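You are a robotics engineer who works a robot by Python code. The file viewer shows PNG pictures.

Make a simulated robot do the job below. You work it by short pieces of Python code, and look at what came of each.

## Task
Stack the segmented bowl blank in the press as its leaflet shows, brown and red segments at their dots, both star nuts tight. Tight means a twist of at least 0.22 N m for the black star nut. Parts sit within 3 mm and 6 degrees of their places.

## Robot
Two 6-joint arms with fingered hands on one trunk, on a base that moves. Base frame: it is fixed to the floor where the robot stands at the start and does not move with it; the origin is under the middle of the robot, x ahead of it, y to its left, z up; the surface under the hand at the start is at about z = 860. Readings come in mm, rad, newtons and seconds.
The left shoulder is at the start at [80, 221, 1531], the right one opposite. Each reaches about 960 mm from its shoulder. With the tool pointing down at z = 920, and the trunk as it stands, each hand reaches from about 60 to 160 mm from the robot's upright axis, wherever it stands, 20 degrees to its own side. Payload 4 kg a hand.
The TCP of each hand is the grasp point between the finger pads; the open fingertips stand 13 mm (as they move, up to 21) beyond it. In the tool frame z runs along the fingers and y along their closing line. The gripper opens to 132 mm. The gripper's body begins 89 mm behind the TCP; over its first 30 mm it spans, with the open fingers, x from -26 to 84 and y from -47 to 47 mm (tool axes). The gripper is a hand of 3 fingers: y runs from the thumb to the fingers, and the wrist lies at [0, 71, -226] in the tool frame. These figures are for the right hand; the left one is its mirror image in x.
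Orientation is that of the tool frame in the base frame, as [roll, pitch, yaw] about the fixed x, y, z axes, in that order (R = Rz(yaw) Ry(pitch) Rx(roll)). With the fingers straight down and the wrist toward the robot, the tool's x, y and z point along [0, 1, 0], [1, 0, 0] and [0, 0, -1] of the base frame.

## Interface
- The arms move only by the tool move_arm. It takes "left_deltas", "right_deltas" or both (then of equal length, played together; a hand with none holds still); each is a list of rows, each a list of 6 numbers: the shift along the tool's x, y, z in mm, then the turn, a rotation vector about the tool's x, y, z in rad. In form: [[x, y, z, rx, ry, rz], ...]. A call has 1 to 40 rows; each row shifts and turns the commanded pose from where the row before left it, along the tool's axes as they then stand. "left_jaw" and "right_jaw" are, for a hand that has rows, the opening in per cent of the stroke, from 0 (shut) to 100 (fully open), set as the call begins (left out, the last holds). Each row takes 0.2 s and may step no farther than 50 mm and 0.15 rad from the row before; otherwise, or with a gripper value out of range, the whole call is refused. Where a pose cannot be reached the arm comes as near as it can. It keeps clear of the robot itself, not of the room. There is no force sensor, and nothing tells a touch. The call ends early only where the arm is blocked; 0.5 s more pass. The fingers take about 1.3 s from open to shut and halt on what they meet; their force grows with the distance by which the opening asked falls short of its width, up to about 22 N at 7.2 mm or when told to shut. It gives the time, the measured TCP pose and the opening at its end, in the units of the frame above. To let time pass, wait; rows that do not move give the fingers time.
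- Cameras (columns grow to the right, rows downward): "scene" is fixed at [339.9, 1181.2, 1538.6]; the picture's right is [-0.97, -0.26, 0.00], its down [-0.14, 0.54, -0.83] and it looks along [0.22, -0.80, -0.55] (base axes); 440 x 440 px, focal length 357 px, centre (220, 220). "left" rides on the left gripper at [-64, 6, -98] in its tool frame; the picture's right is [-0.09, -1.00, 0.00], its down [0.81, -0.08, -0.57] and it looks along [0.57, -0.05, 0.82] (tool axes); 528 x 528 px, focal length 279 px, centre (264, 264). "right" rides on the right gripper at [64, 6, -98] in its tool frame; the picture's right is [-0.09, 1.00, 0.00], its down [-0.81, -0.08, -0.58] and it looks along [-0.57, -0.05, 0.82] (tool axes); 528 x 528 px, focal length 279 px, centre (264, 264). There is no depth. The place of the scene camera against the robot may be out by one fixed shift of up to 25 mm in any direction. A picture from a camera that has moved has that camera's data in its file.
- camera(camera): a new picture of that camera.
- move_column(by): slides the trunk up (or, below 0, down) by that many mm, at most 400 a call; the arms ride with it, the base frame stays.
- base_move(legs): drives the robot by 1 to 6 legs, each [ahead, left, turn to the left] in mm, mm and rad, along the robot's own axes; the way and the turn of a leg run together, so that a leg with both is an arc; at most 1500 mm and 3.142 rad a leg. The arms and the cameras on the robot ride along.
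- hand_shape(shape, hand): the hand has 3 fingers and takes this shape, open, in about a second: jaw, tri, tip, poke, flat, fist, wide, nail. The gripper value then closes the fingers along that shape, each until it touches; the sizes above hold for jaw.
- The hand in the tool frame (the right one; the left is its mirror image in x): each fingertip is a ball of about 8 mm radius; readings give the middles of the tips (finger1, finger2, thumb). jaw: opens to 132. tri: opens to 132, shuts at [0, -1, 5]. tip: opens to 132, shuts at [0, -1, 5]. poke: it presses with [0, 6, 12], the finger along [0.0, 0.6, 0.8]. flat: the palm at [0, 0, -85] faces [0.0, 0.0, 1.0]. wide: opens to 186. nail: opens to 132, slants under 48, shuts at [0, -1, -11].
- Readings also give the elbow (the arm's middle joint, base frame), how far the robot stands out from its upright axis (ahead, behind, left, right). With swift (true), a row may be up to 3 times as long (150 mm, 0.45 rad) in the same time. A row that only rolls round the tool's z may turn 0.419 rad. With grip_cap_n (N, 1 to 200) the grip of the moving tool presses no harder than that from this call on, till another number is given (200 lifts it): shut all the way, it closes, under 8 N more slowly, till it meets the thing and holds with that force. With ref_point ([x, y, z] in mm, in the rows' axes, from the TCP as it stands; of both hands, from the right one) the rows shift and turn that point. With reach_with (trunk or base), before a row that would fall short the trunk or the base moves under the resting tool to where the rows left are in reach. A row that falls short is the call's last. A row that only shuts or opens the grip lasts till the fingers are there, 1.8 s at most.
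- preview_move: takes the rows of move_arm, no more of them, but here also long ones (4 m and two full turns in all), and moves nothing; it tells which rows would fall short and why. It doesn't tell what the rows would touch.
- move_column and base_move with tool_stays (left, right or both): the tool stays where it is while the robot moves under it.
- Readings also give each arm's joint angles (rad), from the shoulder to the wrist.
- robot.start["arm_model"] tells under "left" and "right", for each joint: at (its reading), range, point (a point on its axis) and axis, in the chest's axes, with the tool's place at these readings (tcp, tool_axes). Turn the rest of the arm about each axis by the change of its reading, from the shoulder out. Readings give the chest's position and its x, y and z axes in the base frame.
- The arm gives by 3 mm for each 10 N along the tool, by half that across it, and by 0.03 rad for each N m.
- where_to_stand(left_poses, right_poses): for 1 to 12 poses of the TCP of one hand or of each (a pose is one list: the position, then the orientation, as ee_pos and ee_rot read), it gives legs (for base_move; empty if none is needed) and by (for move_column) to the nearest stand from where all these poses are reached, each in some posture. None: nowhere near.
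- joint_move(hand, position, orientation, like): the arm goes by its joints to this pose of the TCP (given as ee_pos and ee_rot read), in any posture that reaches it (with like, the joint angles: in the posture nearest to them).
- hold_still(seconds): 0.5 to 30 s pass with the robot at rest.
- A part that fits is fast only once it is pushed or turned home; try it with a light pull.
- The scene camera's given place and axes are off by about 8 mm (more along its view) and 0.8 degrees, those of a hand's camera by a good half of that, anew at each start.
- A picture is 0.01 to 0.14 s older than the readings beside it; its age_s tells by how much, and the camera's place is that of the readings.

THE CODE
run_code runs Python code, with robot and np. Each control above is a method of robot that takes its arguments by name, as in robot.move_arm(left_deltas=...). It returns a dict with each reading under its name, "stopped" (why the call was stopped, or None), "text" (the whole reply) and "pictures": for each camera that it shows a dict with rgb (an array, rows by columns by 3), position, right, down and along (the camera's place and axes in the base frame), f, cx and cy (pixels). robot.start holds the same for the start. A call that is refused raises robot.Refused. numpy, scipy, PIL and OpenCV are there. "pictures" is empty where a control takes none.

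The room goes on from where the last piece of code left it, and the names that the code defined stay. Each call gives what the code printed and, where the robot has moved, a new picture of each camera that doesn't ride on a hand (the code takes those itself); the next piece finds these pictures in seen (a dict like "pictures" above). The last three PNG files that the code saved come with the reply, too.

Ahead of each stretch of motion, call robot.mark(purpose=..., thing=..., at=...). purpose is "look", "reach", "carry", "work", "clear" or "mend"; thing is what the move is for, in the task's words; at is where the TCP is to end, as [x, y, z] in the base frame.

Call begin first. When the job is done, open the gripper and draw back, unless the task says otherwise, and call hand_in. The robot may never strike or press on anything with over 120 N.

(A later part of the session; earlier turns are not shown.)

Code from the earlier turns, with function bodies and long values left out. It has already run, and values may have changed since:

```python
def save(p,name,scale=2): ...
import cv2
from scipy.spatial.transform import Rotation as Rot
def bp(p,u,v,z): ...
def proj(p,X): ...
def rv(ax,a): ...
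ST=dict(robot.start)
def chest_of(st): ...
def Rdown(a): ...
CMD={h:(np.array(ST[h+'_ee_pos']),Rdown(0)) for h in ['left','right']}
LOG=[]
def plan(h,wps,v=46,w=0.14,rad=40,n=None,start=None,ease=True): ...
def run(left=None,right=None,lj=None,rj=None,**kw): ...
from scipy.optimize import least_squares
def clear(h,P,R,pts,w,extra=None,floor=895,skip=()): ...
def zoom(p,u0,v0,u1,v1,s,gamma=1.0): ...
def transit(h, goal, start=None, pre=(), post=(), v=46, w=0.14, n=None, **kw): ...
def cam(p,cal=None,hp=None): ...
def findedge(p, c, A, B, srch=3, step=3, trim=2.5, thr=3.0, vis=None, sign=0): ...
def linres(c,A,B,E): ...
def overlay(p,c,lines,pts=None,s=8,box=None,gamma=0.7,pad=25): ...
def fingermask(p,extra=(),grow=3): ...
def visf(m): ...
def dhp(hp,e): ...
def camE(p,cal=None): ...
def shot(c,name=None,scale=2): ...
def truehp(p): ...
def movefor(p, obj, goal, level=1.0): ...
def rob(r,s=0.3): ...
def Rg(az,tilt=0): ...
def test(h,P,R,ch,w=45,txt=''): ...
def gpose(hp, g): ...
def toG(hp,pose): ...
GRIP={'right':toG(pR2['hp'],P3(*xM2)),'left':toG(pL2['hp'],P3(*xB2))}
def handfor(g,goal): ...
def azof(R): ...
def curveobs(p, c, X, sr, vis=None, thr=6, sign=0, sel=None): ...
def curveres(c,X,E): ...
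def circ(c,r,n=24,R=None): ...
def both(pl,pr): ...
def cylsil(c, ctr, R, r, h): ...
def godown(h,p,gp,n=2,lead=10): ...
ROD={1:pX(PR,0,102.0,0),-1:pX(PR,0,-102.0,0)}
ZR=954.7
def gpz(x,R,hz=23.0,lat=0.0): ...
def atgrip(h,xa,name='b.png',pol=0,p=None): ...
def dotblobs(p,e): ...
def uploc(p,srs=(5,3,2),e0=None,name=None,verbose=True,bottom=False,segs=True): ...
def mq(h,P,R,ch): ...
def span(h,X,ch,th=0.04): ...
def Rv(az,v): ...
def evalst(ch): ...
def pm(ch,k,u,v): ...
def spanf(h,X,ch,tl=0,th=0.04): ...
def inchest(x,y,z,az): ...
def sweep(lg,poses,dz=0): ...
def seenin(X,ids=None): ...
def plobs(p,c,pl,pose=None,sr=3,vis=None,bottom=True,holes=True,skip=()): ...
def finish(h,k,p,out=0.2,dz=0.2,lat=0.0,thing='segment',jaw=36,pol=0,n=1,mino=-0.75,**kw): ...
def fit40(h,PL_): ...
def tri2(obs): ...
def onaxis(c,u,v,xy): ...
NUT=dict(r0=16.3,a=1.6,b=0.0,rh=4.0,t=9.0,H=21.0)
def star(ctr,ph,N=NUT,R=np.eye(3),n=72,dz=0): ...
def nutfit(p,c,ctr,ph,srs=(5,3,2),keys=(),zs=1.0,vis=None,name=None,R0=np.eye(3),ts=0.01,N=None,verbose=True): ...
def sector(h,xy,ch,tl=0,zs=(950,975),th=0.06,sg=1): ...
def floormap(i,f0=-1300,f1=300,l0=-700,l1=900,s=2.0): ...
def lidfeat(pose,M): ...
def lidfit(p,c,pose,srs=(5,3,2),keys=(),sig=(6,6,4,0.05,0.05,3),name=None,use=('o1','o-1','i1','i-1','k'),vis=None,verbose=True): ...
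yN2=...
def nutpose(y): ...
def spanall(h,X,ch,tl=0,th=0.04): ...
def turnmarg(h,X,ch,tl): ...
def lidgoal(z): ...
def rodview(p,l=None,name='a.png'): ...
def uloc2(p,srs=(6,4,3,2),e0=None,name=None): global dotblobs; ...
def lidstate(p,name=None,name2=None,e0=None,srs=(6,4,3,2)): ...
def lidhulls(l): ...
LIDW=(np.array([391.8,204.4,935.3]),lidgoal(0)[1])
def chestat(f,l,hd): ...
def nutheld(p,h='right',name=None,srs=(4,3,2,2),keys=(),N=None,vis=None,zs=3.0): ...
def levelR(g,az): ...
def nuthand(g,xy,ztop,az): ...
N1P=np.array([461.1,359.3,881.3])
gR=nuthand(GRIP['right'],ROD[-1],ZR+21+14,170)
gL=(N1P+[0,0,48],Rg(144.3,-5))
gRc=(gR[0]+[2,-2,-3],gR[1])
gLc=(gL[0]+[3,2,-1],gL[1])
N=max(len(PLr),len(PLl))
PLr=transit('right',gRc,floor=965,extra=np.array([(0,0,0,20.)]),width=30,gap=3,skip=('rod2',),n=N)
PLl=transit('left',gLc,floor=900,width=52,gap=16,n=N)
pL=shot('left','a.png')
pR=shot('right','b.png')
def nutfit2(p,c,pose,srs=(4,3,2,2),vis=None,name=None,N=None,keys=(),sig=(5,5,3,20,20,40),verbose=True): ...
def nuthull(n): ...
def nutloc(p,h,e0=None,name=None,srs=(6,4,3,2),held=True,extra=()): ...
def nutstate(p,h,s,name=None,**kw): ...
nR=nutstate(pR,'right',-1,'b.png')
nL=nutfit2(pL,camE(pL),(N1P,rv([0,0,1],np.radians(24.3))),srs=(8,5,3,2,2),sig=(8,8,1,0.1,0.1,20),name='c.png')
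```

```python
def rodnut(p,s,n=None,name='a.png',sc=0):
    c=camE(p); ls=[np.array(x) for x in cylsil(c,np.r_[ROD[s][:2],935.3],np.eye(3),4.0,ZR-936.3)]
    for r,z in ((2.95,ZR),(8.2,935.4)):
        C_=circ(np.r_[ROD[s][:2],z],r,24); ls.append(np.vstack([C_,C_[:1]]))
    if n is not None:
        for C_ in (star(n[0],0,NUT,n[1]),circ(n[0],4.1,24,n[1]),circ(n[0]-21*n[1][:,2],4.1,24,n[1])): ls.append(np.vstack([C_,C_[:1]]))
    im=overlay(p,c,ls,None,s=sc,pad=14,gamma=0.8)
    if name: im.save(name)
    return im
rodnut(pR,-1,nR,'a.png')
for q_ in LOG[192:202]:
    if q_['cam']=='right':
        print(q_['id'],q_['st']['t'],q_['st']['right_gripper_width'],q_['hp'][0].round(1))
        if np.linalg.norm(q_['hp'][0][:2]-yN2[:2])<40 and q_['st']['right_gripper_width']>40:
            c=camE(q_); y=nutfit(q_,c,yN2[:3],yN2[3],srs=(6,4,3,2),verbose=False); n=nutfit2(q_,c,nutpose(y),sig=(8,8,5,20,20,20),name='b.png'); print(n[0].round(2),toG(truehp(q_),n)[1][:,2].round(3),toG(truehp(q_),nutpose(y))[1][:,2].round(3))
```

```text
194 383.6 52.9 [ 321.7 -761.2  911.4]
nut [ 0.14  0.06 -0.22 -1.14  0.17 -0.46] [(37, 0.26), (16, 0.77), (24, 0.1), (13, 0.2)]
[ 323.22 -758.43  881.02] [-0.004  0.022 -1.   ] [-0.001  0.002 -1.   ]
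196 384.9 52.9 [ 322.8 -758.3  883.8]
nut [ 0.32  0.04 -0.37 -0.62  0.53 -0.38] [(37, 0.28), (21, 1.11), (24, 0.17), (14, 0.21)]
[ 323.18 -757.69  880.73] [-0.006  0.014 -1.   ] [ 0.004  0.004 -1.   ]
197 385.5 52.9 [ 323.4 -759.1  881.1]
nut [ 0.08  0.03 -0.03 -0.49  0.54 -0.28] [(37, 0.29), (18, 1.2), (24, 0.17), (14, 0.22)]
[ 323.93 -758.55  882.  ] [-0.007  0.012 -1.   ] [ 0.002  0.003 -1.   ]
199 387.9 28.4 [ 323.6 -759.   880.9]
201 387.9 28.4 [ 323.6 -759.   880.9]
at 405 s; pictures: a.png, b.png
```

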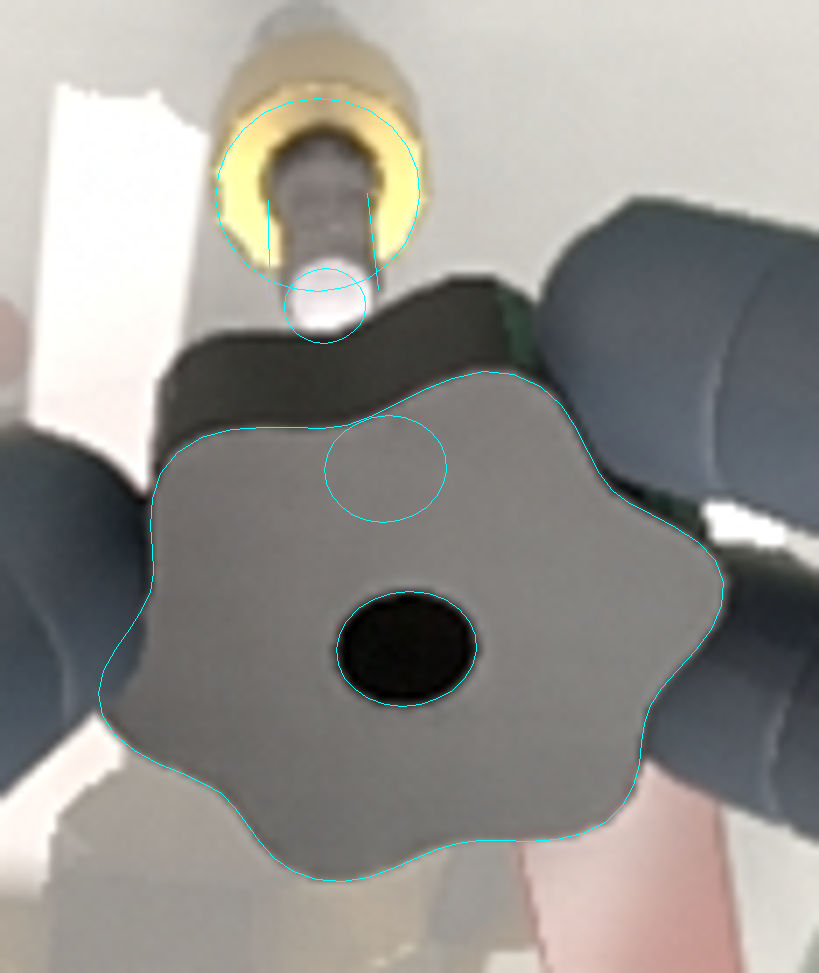

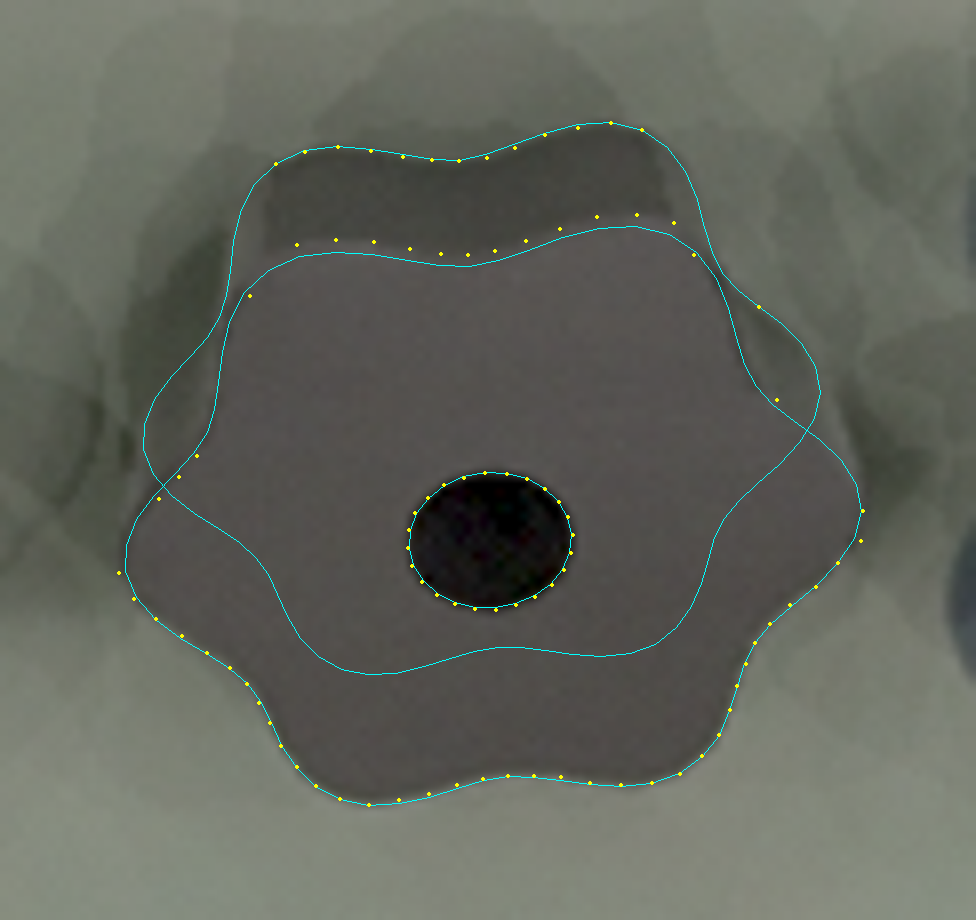

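```python
def rodfix(p,s,tip=True,vis=None,verbose=True):
    # shift the hand in xy so that the rod and its bushing match the picture
    e=p['e'].copy(); O=circ(np.r_[ROD[s][:2],935.4],8.3,36); T=circ(np.r_[ROD[s][:2],ZR],2.95,24)
    for sr in (3,2,2):
        c=cam(p,None,dhp(p['hp'],e)); sl=cylsil(c,np.r_[ROD[s][:2],938],np.eye(3),3.9,ZR-939.5)
        Eo=curveobs(p,c,O,sr,vis,8,-1); Et=curveobs(p,c,T,sr,vis,8,-1) if tip else np.zeros((0,5)); Es=[findedge(p,c,A,B,sr,2,1,6,vis) for A,B in sl]
        def res(d):
            c=cam(p,None,dhp(p['hp'],e+np.r_[d,0,0,0,0])); r=[rob(curveres(c,X,E),0.4)*w for X,E,w in ((O,Eo,0.4),(T,Et,1.0)) if len(E)]+[rob(linres(c,A,B,E),0.4) for (A,B),E in zip(sl,Es) if len(E)]
            return np.concatenate(r+[d/3])
        e[:2]+=least_squares(res,np.zeros(2)).x
    if verbose: print('rodfix',(e-p['e'])[:2].round(2),len(Eo),len(Et),[len(E) for E in Es])
    d=e-p['e']; p['e']=e; return d
mR=fingermask(pR,[nuthull(gpose(pR['hp'],GRIP['right']))],grow=0)
dfixR=rodfix(pR,-1,vis=visf(mR))
nR=nutstate(pR,'right',-1); rodnut(pR,-1,nR,'a.png')
def nutgoal(n,s,ztop,turn=0):
    ph=np.arctan2(n[1][1,0],n[1][0,0]); return np.r_[ROD[s][:2],ztop],rv([0,0,1],ph+np.radians(turn))
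g_=movefor(pR,nR,nutgoal(nR,-1,ZR+21+3),level=0.8); print(g_[0]-CMD['right'][0])
# left: nut centre at about y=+1.5 in the tool, top 1.5 mm above the TCP
RL=Rg(144.1,-5); gpL=(nL[0]-RL@np.array([0,1.0,-1.5]),RL); print(gpL[0],truehp(pL)[0])
PLl=godown('left',pL,gpL,n=3,lead=12); PLr=godown('right',pR,handfor(GRIP['right'],nutgoal(nR,-1,ZR+24)),n=2,lead=4)
PLr=plan('right',[g_],n=4,ease=True)
print([np.round(p_,1) for p_,_ in PLl]); print([np.round(p_,1) for p_,_ in PLr])
```

```text
rodfix [0.61 0.65] 29 3 [5, 4]
nut [ 0.    0.01 -0.01  0.01 -0.    0.  ] [(39, 0.22), (20, 0.18), (24, 0.22), (14, 0.27)]
top [347.33 117.34 991.5 ] bottom off rod [-1.76  5.74 15.81] tilt [-0.4 -1. ] phase 118.3 grip [-3.94  1.46 -1.18] [-0.8  1.2] 141.2
[  1.916  -5.377 -12.749]
[464.572 361.38  879.02 ] [456.296 357.759 929.551]
[array([472.4, 364.9, 916.3]), array([472.4, 364.9, 903.5]), array([472.4, 364.9, 890.6]), array([472.4, 364.9, 877.8])]
[array([352.5, 105.6, 982.5]), array([353.2, 103.8, 978.2]), array([353.8, 102. , 974. ]), array([354.1, 101.1, 971.9])]
at 405 s; pictures: a.png
```

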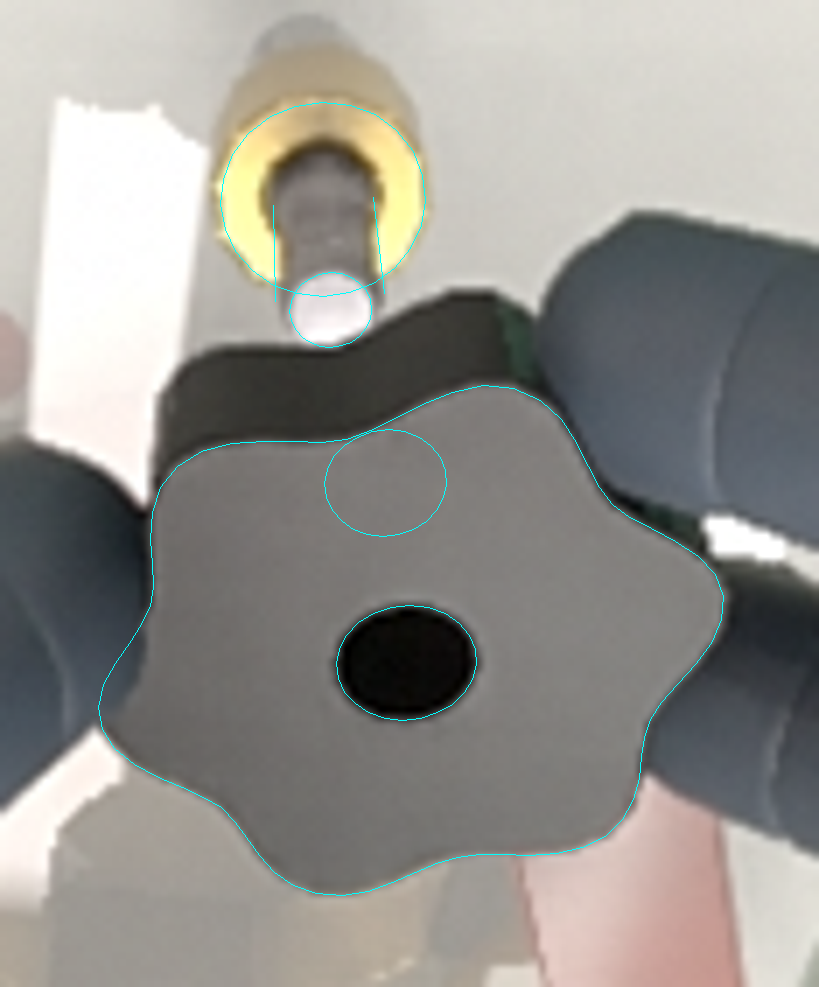

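```python
gpL=(gpL[0]+[0,0,1.5],RL); PLl=godown('left',pL,gpL,n=3,lead=12)
robot.mark(purpose='carry',thing='black star nut',at=[350,107,977.5])
run(left=PLl,right=PLr)
eR=pR['e']-dfixR; pL=shot('left'); pR=shot('right','b.png')
nutloc(pR,'right',e0=eR); pR['e']=pR['e']+dfixR; nR=nutstate(pR,'right',-1); rodnut(pR,-1,nR,'a.png')
nL=nutfit2(pL,camE(pL),nL,srs=(8,5,3,2,2),sig=(8,8,2,0.1,0.1,20),name='c.png'); print(nL[0],toG(truehp(pL),nL))
nutfit2(pL,camE(pL),nL,sig=(8,8,5,20,20,20));
```

```text
left t 407.5 pos [464.9 361.8 881.5] err [-7.5 -3.1  2.2] rot err deg [-0.19 -0.03 -0.08] w 52.2 stopped None
right t 407.5 pos [350.  104.3 978.8] err [-4.1  3.2  6.9] rot err deg [-0.01  0.19 -0.54] w 27.5 stopped None
locate 217 [-0.65  2.41 -0.47 -0.04  0.02 -0.08] dots [] [] {'t0': (-0.01, 24), 't1': (0.05, 14), 't2': (-0.01, 18), 't3': (0.02, 58)}
nut [ 0.    0.01 -0.01 -0.2  -0.18 -0.02] [(39, 0.23), (20, 0.2), (24, 0.19), (14, 0.27)]
top [349.69 112.79 979.21] bottom off rod [0.48 0.81 3.51] tilt [-0.1  0. ] phase 118.2 grip [-3.95  1.46 -1.17] [-1.   1.4] 141.2
nut [ 0.07  0.97 -0.04  0.   -0.   -0.26] [(38, 0.35), (19, 0.71), (24, 0.34), (15, 0.24)]
[463.94  362.857 880.565] (array([-0.521,  0.156,  0.982]), array([[-0.863, -0.505, -0.002],
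       [-0.503,  0.86 ,  0.087],
       [-0.043,  0.076, -0.996]]))
nut [ 0.03  0.04  0.11 -0.   -0.42  0.05] [(38, 0.35), (19, 0.71), (24, 0.34), (15, 0.24)]
at 407 s; pictures: scene, b.png, a.png, c.png
```

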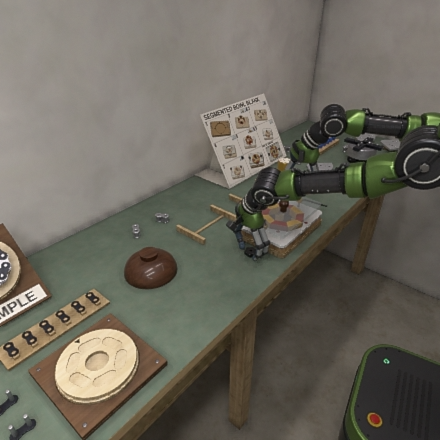

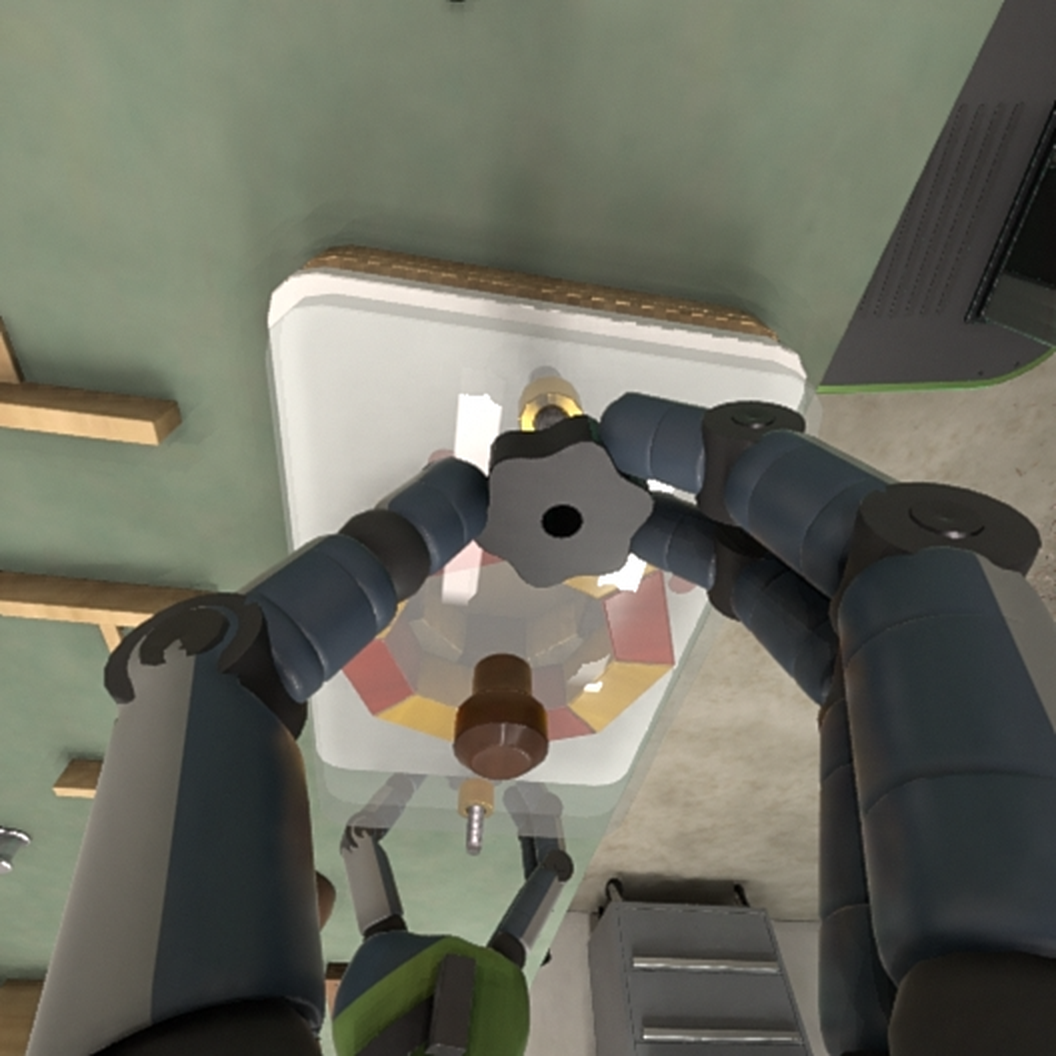

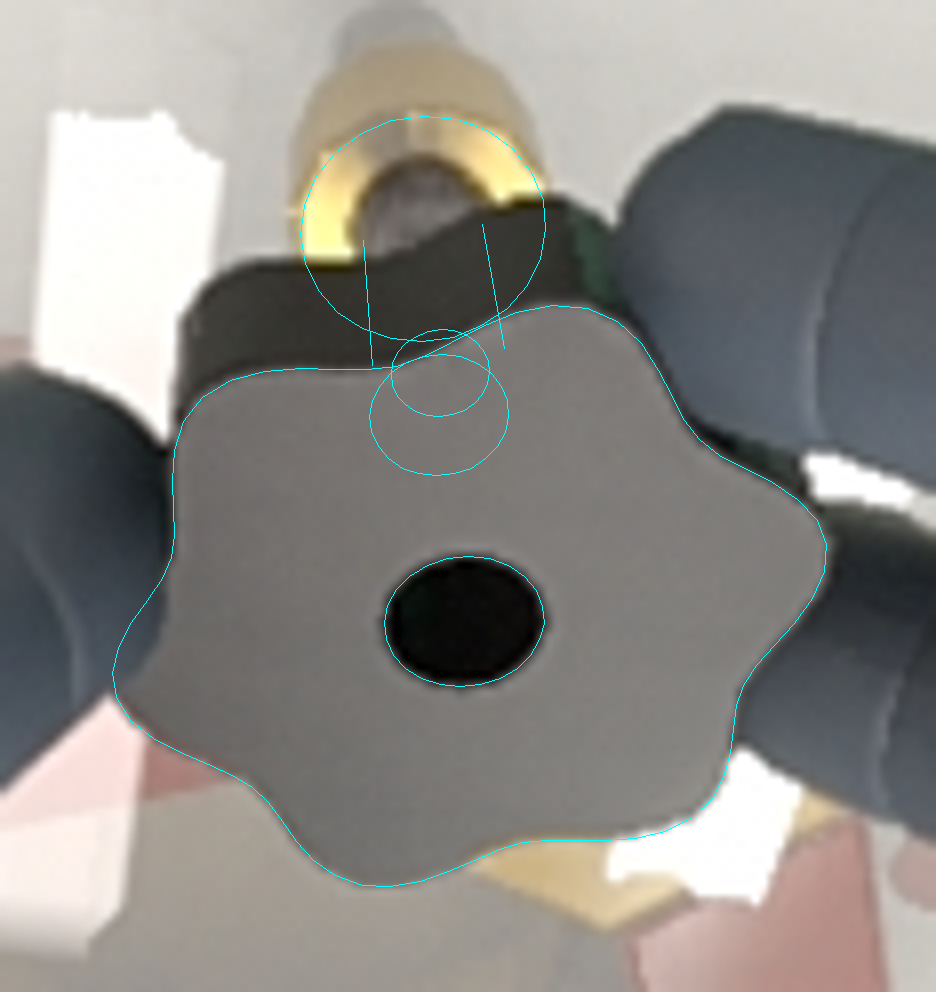

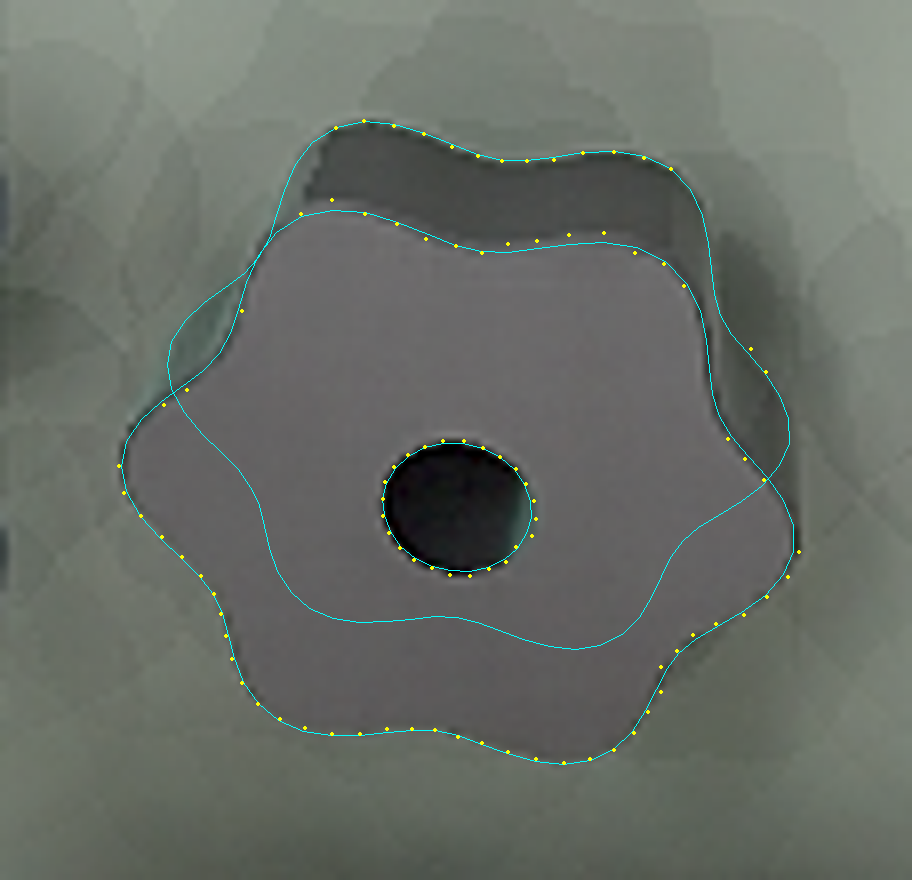

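```python
g_=movefor(pR,nR,nutgoal(nR,-1,ZR+21-3),level=0.0); print(g_[0]-CMD['right'][0])
c0=CMD['right']; PLr=[(np.r_[g_[0][:2],c0[0][2]-2],g_[1]),(np.r_[g_[0][:2],c0[0][2]-4.5],g_[1]),g_]
cl=CMD['left']; PLl=[(cl[0]+[-0.4,0.3,-2.3],cl[1])]
robot.mark(purpose='carry',thing='black star nut',at=[350,103.5,972])
run(left=PLl,right=PLr)
eR=pR['e']-dfixR; pL=shot('left'); pR=shot('right','b.png')
nutloc(pR,'right',e0=eR); pR['e']=pR['e']+dfixR; nR=nutstate(pR,'right',-1); rodnut(pR,-1,nR,'a.png'); print(ST['right_fingertips'])
nL=nutfit2(pL,camE(pL),nL,srs=(5,3,2,2),sig=(8,8,2,0.1,0.1,20)); GRIP['left']=toG(truehp(pL),nL); print(nL[0],GRIP['left'][0])
```

```text
[-0.43  -0.813 -6.511]
left t 408.4 pos [463.5 361.1 878.6] err [-8.5 -4.1  1.6] rot err deg [-0.19 -0.03  0.03] w 52.2 stopped None
right t 408.4 pos [349.5 104.8 971.9] err [-4.2  4.5  6.5] rot err deg [-0.01  0.19 -0.54] w 27.5 stopped None
locate 219 [-1.05  2.   -1.88 -0.18  0.1  -0.02] dots [] [] {'t0': (0.0, 24), 't1': (0.01, 15), 't2': (-0.02, 18), 't3': (-0.0, 59)}
nut [-0.   -0.07  0.1  -0.14  0.15 -0.03] [(39, 0.2), (20, 0.21), (24, 0.22), (12, 0.6)]
top [348.8  111.75 972.98] bottom off rod [-0.49 -0.27 -2.72] tilt [0.1 0.1] phase 118.2 grip [-3.87  1.45 -1.27] [-1.2  1.3] 141.2
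[[11.7, 18.8, 4.1], [-12.0, 22.2, 4.1], [-0.3, -20.0, 2.3]]
nut [ 0.79  0.65  1.04  0.   -0.   -0.2 ] [(38, 0.41), (20, 0.73), (24, 0.25), (16, 0.24)]
[464.726 363.503 881.607] [-0.68   0.872 -1.33 ]
at 408 s; pictures: scene, b.png, a.png
```

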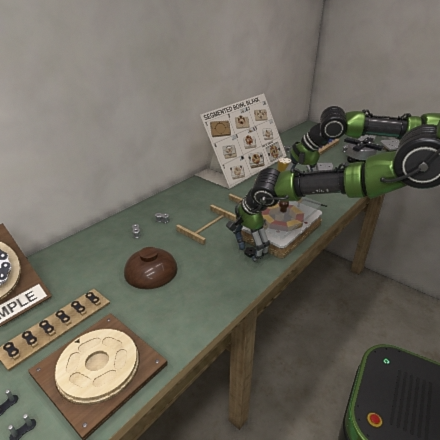

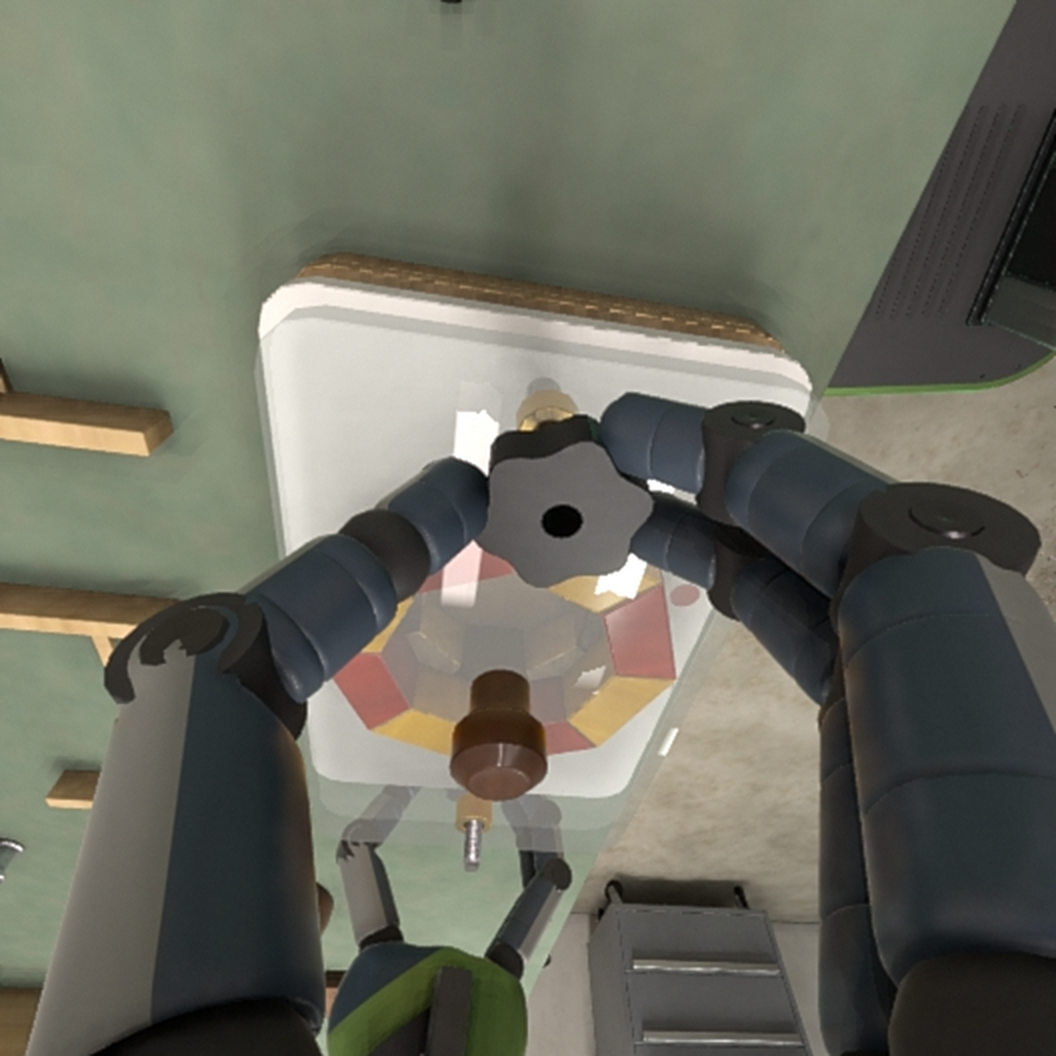

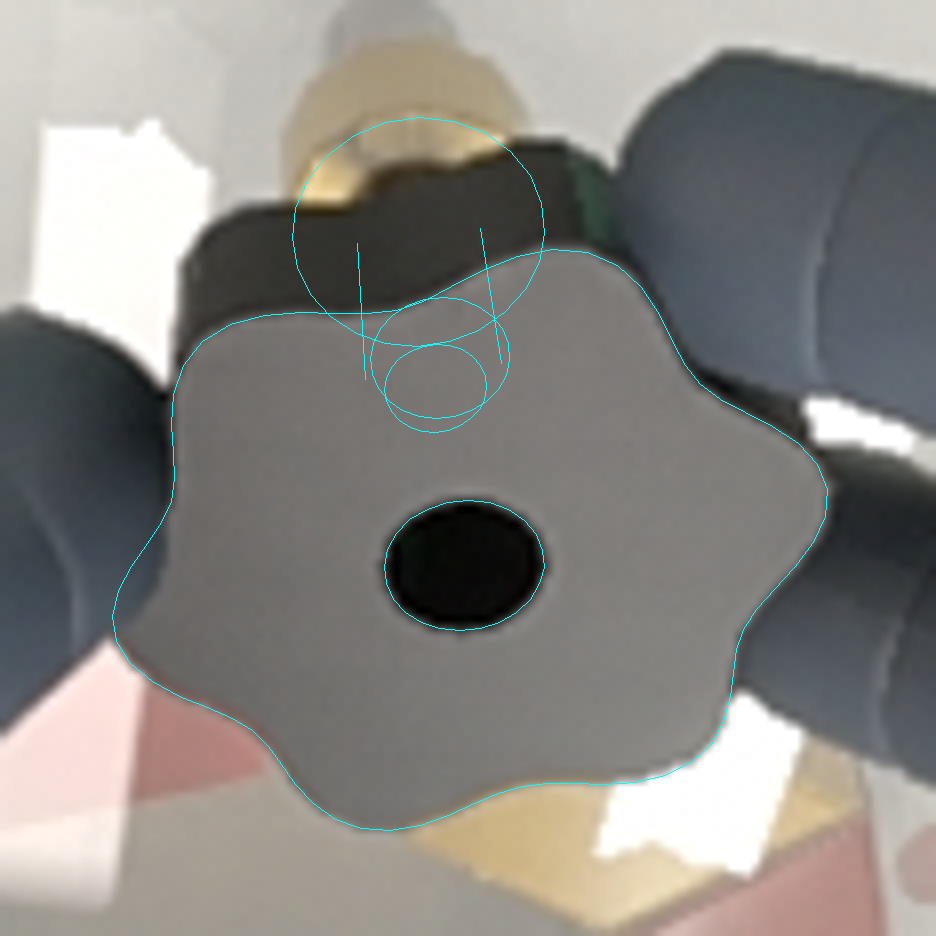

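```python
def shotR(name=None,full=None,s=-1):
    global pR,nR
    eR=pR['e']-dfixR; pR=shot('right',full); nutloc(pR,'right',e0=eR); pR['e']=pR['e']+dfixR; nR=nutstate(pR,'right',s)
    if name: rodnut(pR,s,nR,name)
    print('right tips',ST['right_fingertips'],'w',ST['right_gripper_width'])
c0=CMD['right']; g_=(c0[0]+[0.2,0,-3.5],c0[1])
robot.mark(purpose='work',thing='black star nut',at=[349.7,104.8,968.5])
run(left=[CMD['left']]*3,right=plan('right',[g_],n=3,ease=False),lj=0)
shotR('a.png')
pL=shot('left'); nL=nutfit2(pL,camE(pL),gpose(truehp(pL),GRIP['left']),srs=(5,3,2,2),name='b.png'); GRIP['left']=toG(truehp(pL),nL); print(nL,GRIP['left'],ST['left_fingertips'])
```

```text
left t 409.6 pos [463.7 361.2 878.6] err [-8.3 -4.   1.6] rot err deg [-0.19 -0.03  0.03] w 30.5 stopped None
right t 409.6 pos [350.5 103.7 969. ] err [-3.4  3.4  7.1] rot err deg [-0.01  0.19 -0.54] w 27.4 stopped None
locate 220 [-1.51  2.85 -1.25 -0.08  0.03 -0.12] dots [] [] {'t0': (-0.01, 23), 't1': (0.01, 12), 't2': (-0.02, 16), 't3': (0.05, 60)}
nut [-0.04 -0.05  0.11  1.16 -0.33  0.06] [(39, 0.21), (20, 0.18), (24, 0.2), (14, 0.36)]
top [349.36 111.8  969.88] bottom off rod [ 0.2   0.2  -5.82] tilt [-0.3 -1. ] phase 118.3 grip [-3.82  1.48 -1.38] [0.  1.4] 141.1
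right tips [[11.7, 18.8, 4.1], [-12.0, 22.2, 4.1], [-0.3, -20.0, 2.3]] w 27.4
nut [-1.75  0.45 -0.98 -1.37 -0.66  0.79] [(40, 0.43), (20, 0.52), (24, 0.53), (17, 0.28)]
(array([463.186, 364.141, 880.729]), array([[ 0.911, -0.413, -0.012],
       [ 0.413,  0.91 ,  0.024],
       [ 0.001, -0.026,  1.   ]])) (array([-0.022,  2.462, -0.203]), array([[-0.868, -0.497, -0.015],
       [-0.495,  0.862,  0.112],
       [-0.043,  0.105, -0.994]])) [[-11.7, 23.1, 4.5], [11.9, 24.9, 6.3], [-0.2, -23.6, 3.6]]
at 410 s; pictures: scene, a.png, b.png
```

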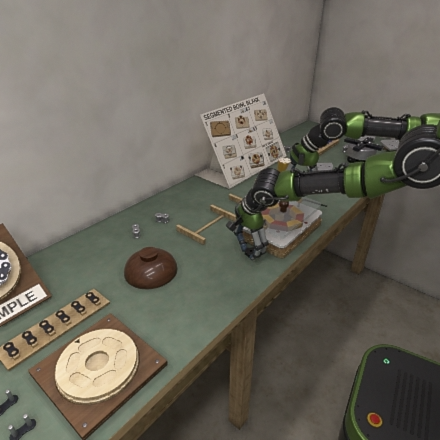

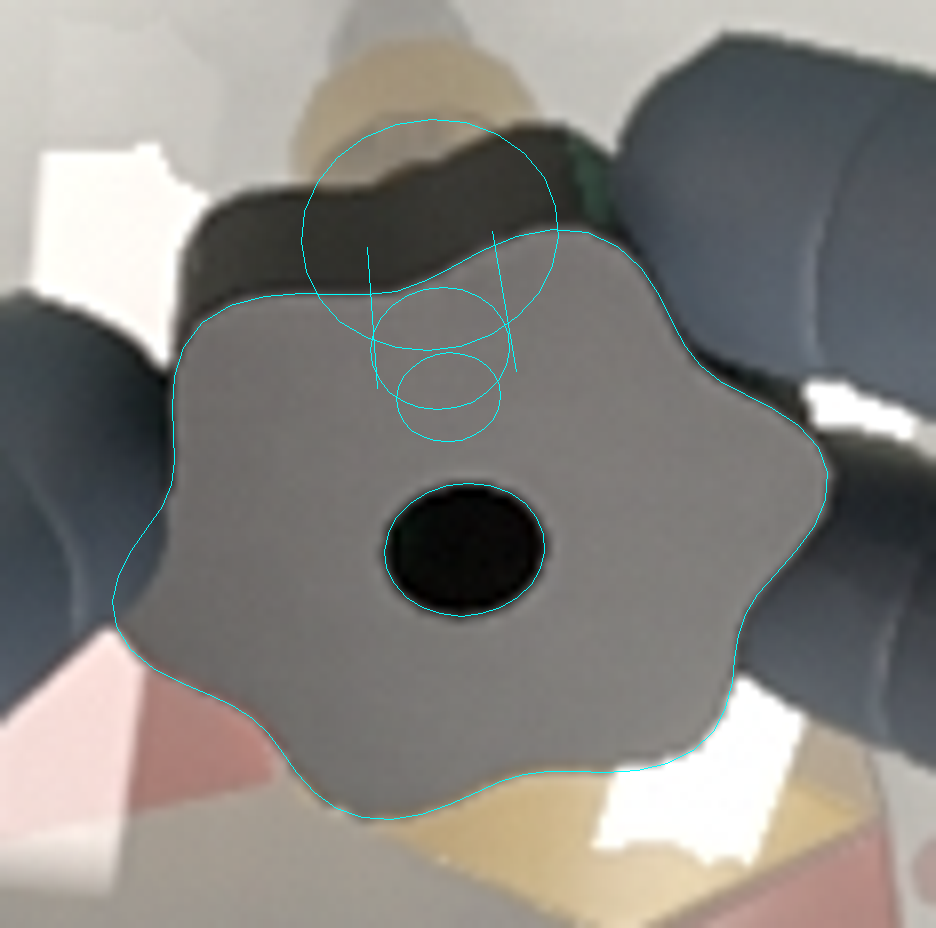

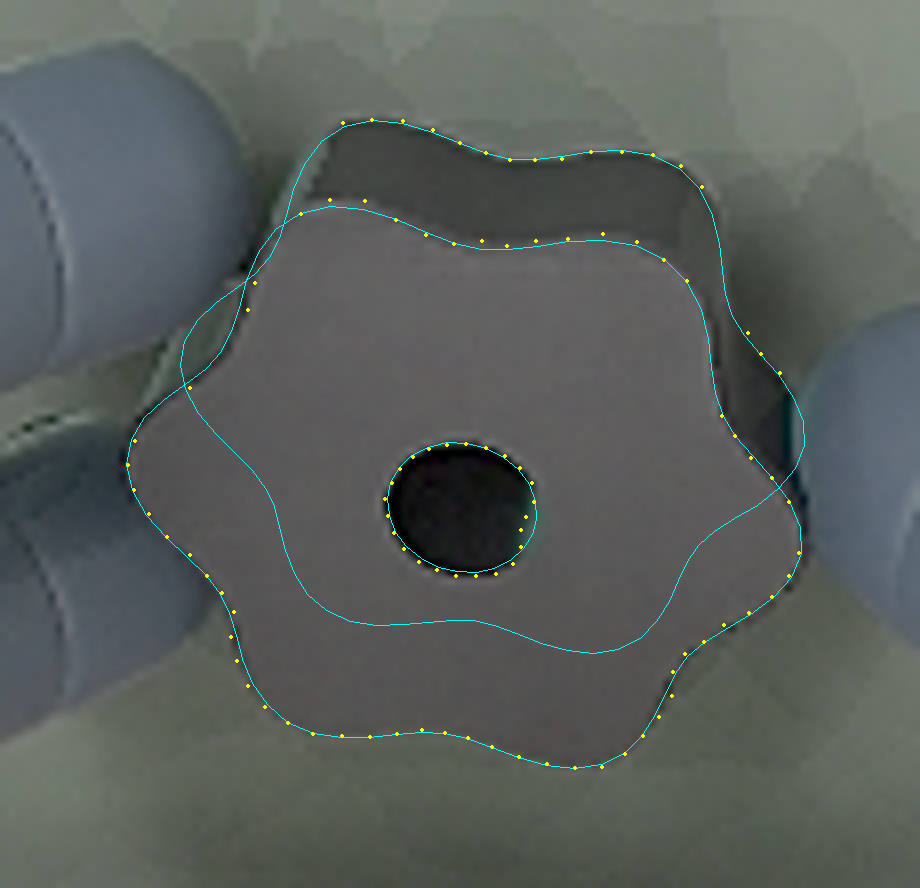

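```python
pL=shot('left'); pL['e']=np.array([-3.0,-3.7,0.3,0,0,0]); nL=nutfit2(pL,camE(pL),gpose(truehp(pL),GRIP['left']),srs=(3,2,2)); GRIP['left']=toG(truehp(pL),nL); print(nL[0],GRIP['left'][0],GRIP['left'][1][:,2])
gl_=movefor(pL,nL,nutgoal(nL,1,ZR+21+15,turn=-2),level=0.0); print(gl_[0],azof(gl_[1])); test('left',*gl_,chest_of(ST),w=30)
c0=CMD['left']
PLl=plan('left',[(np.r_[c0[0][:2]+[1,2],gl_[0][2]+2],c0[1]),gl_],v=30,rad=35)
off=truehp(pL)[0]-c0[0]; P_=np.array([a+off for a,b in PLl]); R_=np.array([b for a,b in PLl]); D=clear('left',P_,R_,None,31,np.array([(0,0,6,19.5),(0,0,14,10)]),floor=0)
print([np.round(p_) for p_ in P_],{k:v.min(1).round() for k,v in D.items() if v.min()<25})
cr=CMD['right']; PLr=plan('right',[(cr[0]+[0,0,-4],cr[1])],n=3,ease=False)
if both(PLl,PLr):
    robot.mark(purpose='carry',thing='black star nut',at=[435,297,990])
    run(left=PLl,right=PLr)
    shotR('a.png')
    eL=pL['e'].copy(); pL=shot('left','b.png'); print(ST['left_fingertips'])
```

```text
nut [-0.01 -0.01 -0.03 -0.14 -0.27  0.22] [(40, 0.43), (20, 0.52), (24, 0.54), (17, 0.28)]
[460.181 360.426 881.003] [-0.007  2.455 -0.178] [-0.014  0.118 -0.993]
[446.439 301.953 986.666] 142.159589812373
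 left margin 0.23 q [-0.1   0.34 -0.    1.26  0.2  -1.03  2.77] self 218.0 {'rod1': 22}
[array([462., 359., 895.]), array([463., 360., 923.]), array([463., 360., 951.]), array([461., 356., 978.]), array([452., 335., 991.]), array([442., 309., 991.]), array([437., 296., 990.])] {'rod1': array([32., 44., 45., 43., 27., 10.,  9.]), 'lid': array([23., 27., 28., 37., 34., 30., 30.])}
rows 7 arm gap 129.0 every row is in reach
left t 411.6 pos [441.3 299.7 990.3] err [-5.1 -2.3  3.6] rot err deg [-0.34 -0.13 -0.26] w 2.5 stopped None
right t 411.6 pos [350.2 104.8 966.8] err [-3.7  4.5  8.9] rot err deg [ 0.1   0.17 -0.53] w 27.8 stopped None
locate 223 [-2.22  3.03 -1.04 -0.02  0.01  0.03] dots [] [] {'t0': (-0.01, 24), 't1': (-0.04, 11), 't2': (0.0, 16), 't3': (0.05, 61)}
nut [0.2  0.17 0.17 1.19 0.71 0.39] [(39, 0.21), (19, 0.15), (24, 0.1), (14, 0.19)]
top [349.62 111.72 966.48] bottom off rod [ 0.21  0.58 -9.21] tilt [ 0.4 -2.3] phase 118.7 grip [-4.02  1.32 -1.54] [1.1 0.5] 140.7
right tips [[11.7, 17.7, 4.0], [-12.0, 22.2, 4.1], [-0.3, -20.0, 2.3]] w 27.8
[[-12.1, 4.5, 4.6], [11.8, 11.7, 5.9], [-0.9, -12.7, 3.7]]
at 412 s; pictures: scene, a.png, b.png
```

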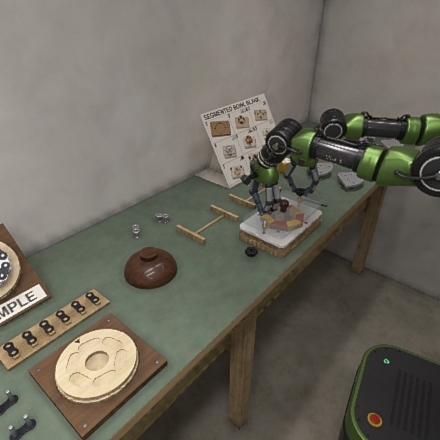

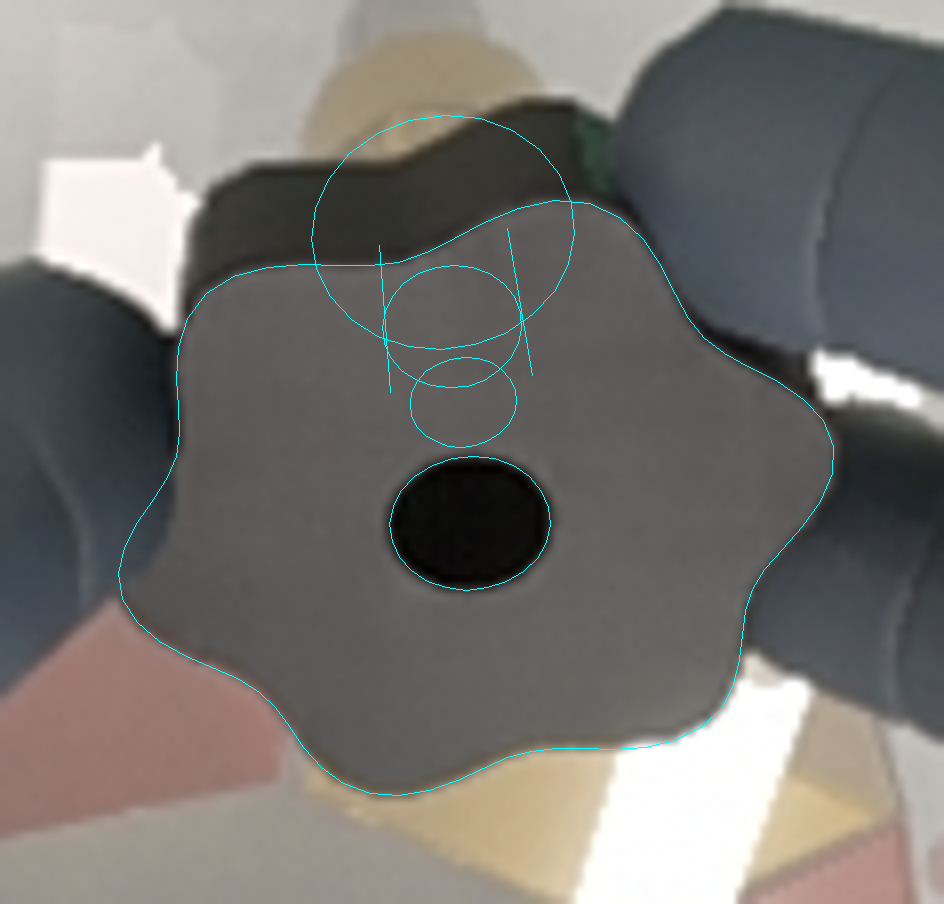

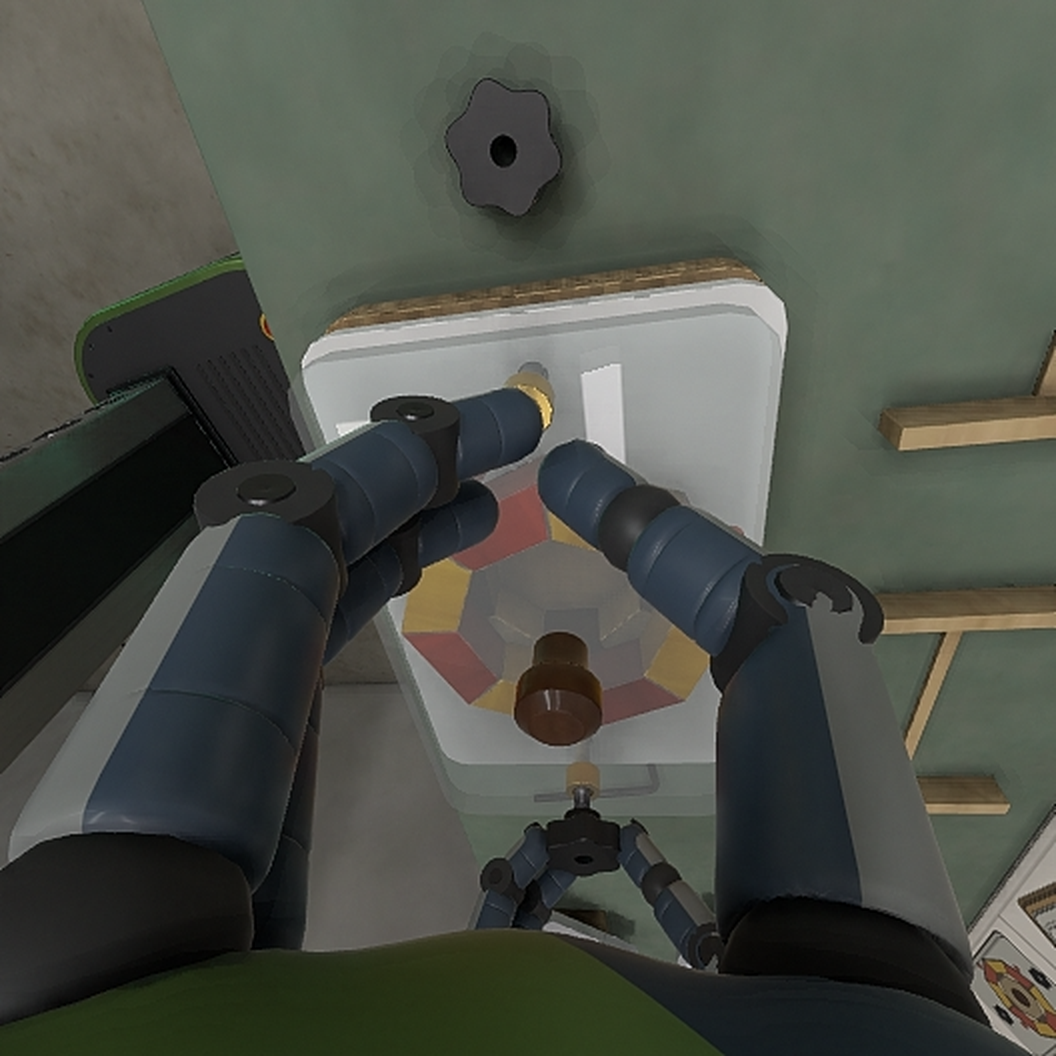

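```python
nutloc(pL,'left',e0=eL,held=False,srs=(10,6,4,3,2))
c=camE(pL); X0=bp(c,251.5,75,881.3); print(X0)
for ph in (0,15,30,45): n=nutfit2(pL,c,(X0,rv([0,0,1],np.radians(ph))),srs=(5,3,2,2),sig=(8,8,0.5,0.1,0.1,30)); print(n[0].round(1),np.degrees(np.arctan2(n[1][1,0],n[1][0,0])).round(1))
zoom(pL,255,370,335,450,12,0.6).save('a.png')
print([(q_['id'],q_['cam'],q_['st']['t'],q_['st']['left_gripper_width']) for q_ in LOG[-8:]])
zoom(LOG[222],170,160,350,320,6,0.6).save('b.png'); save(pR,'c.png',2)
```

```text
locate 224 [-3.89 -3.8   0.54  0.32  0.09 -0.01] dots [] [] {'t0': (-0.05, 25), 't1': (0.01, 52), 't2': (-0.11, 17), 't3': (0.03, 17)}
[459.66  356.471 881.3  ]
nut [-0.13 -0.28  0.3   0.01  0.   16.07] [(45, 0.42), (24, 0.22)]
[459.5 356.2 881.6] 16.1
nut [-0.13 -0.28  0.3   0.01  0.    1.07] [(45, 0.42), (24, 0.22)]
[459.5 356.2 881.6] 16.1
nut [ -0.13  -0.28   0.3    0.01   0.   -13.89] [(45, 0.43), (24, 0.22)]
[459.5 356.2 881.6] 16.1
nut [-0.14 -0.44  0.12 -0.    0.    1.38] [(23, 1.05), (24, 0.15)]
[459.5 356.  881.4] 46.4
[(217, 'right', 407.5, 52.2), (218, 'left', 408.4, 52.2), (219, 'right', 408.4, 52.2), (220, 'right', 409.6, 30.5), (221, 'left', 409.6, 30.5), (222, 'left', 409.6, 30.5), (223, 'right', 411.6, 2.5), (224, 'left', 411.6, 2.5)]
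at 412 s; pictures: a.png, b.png, c.png
```

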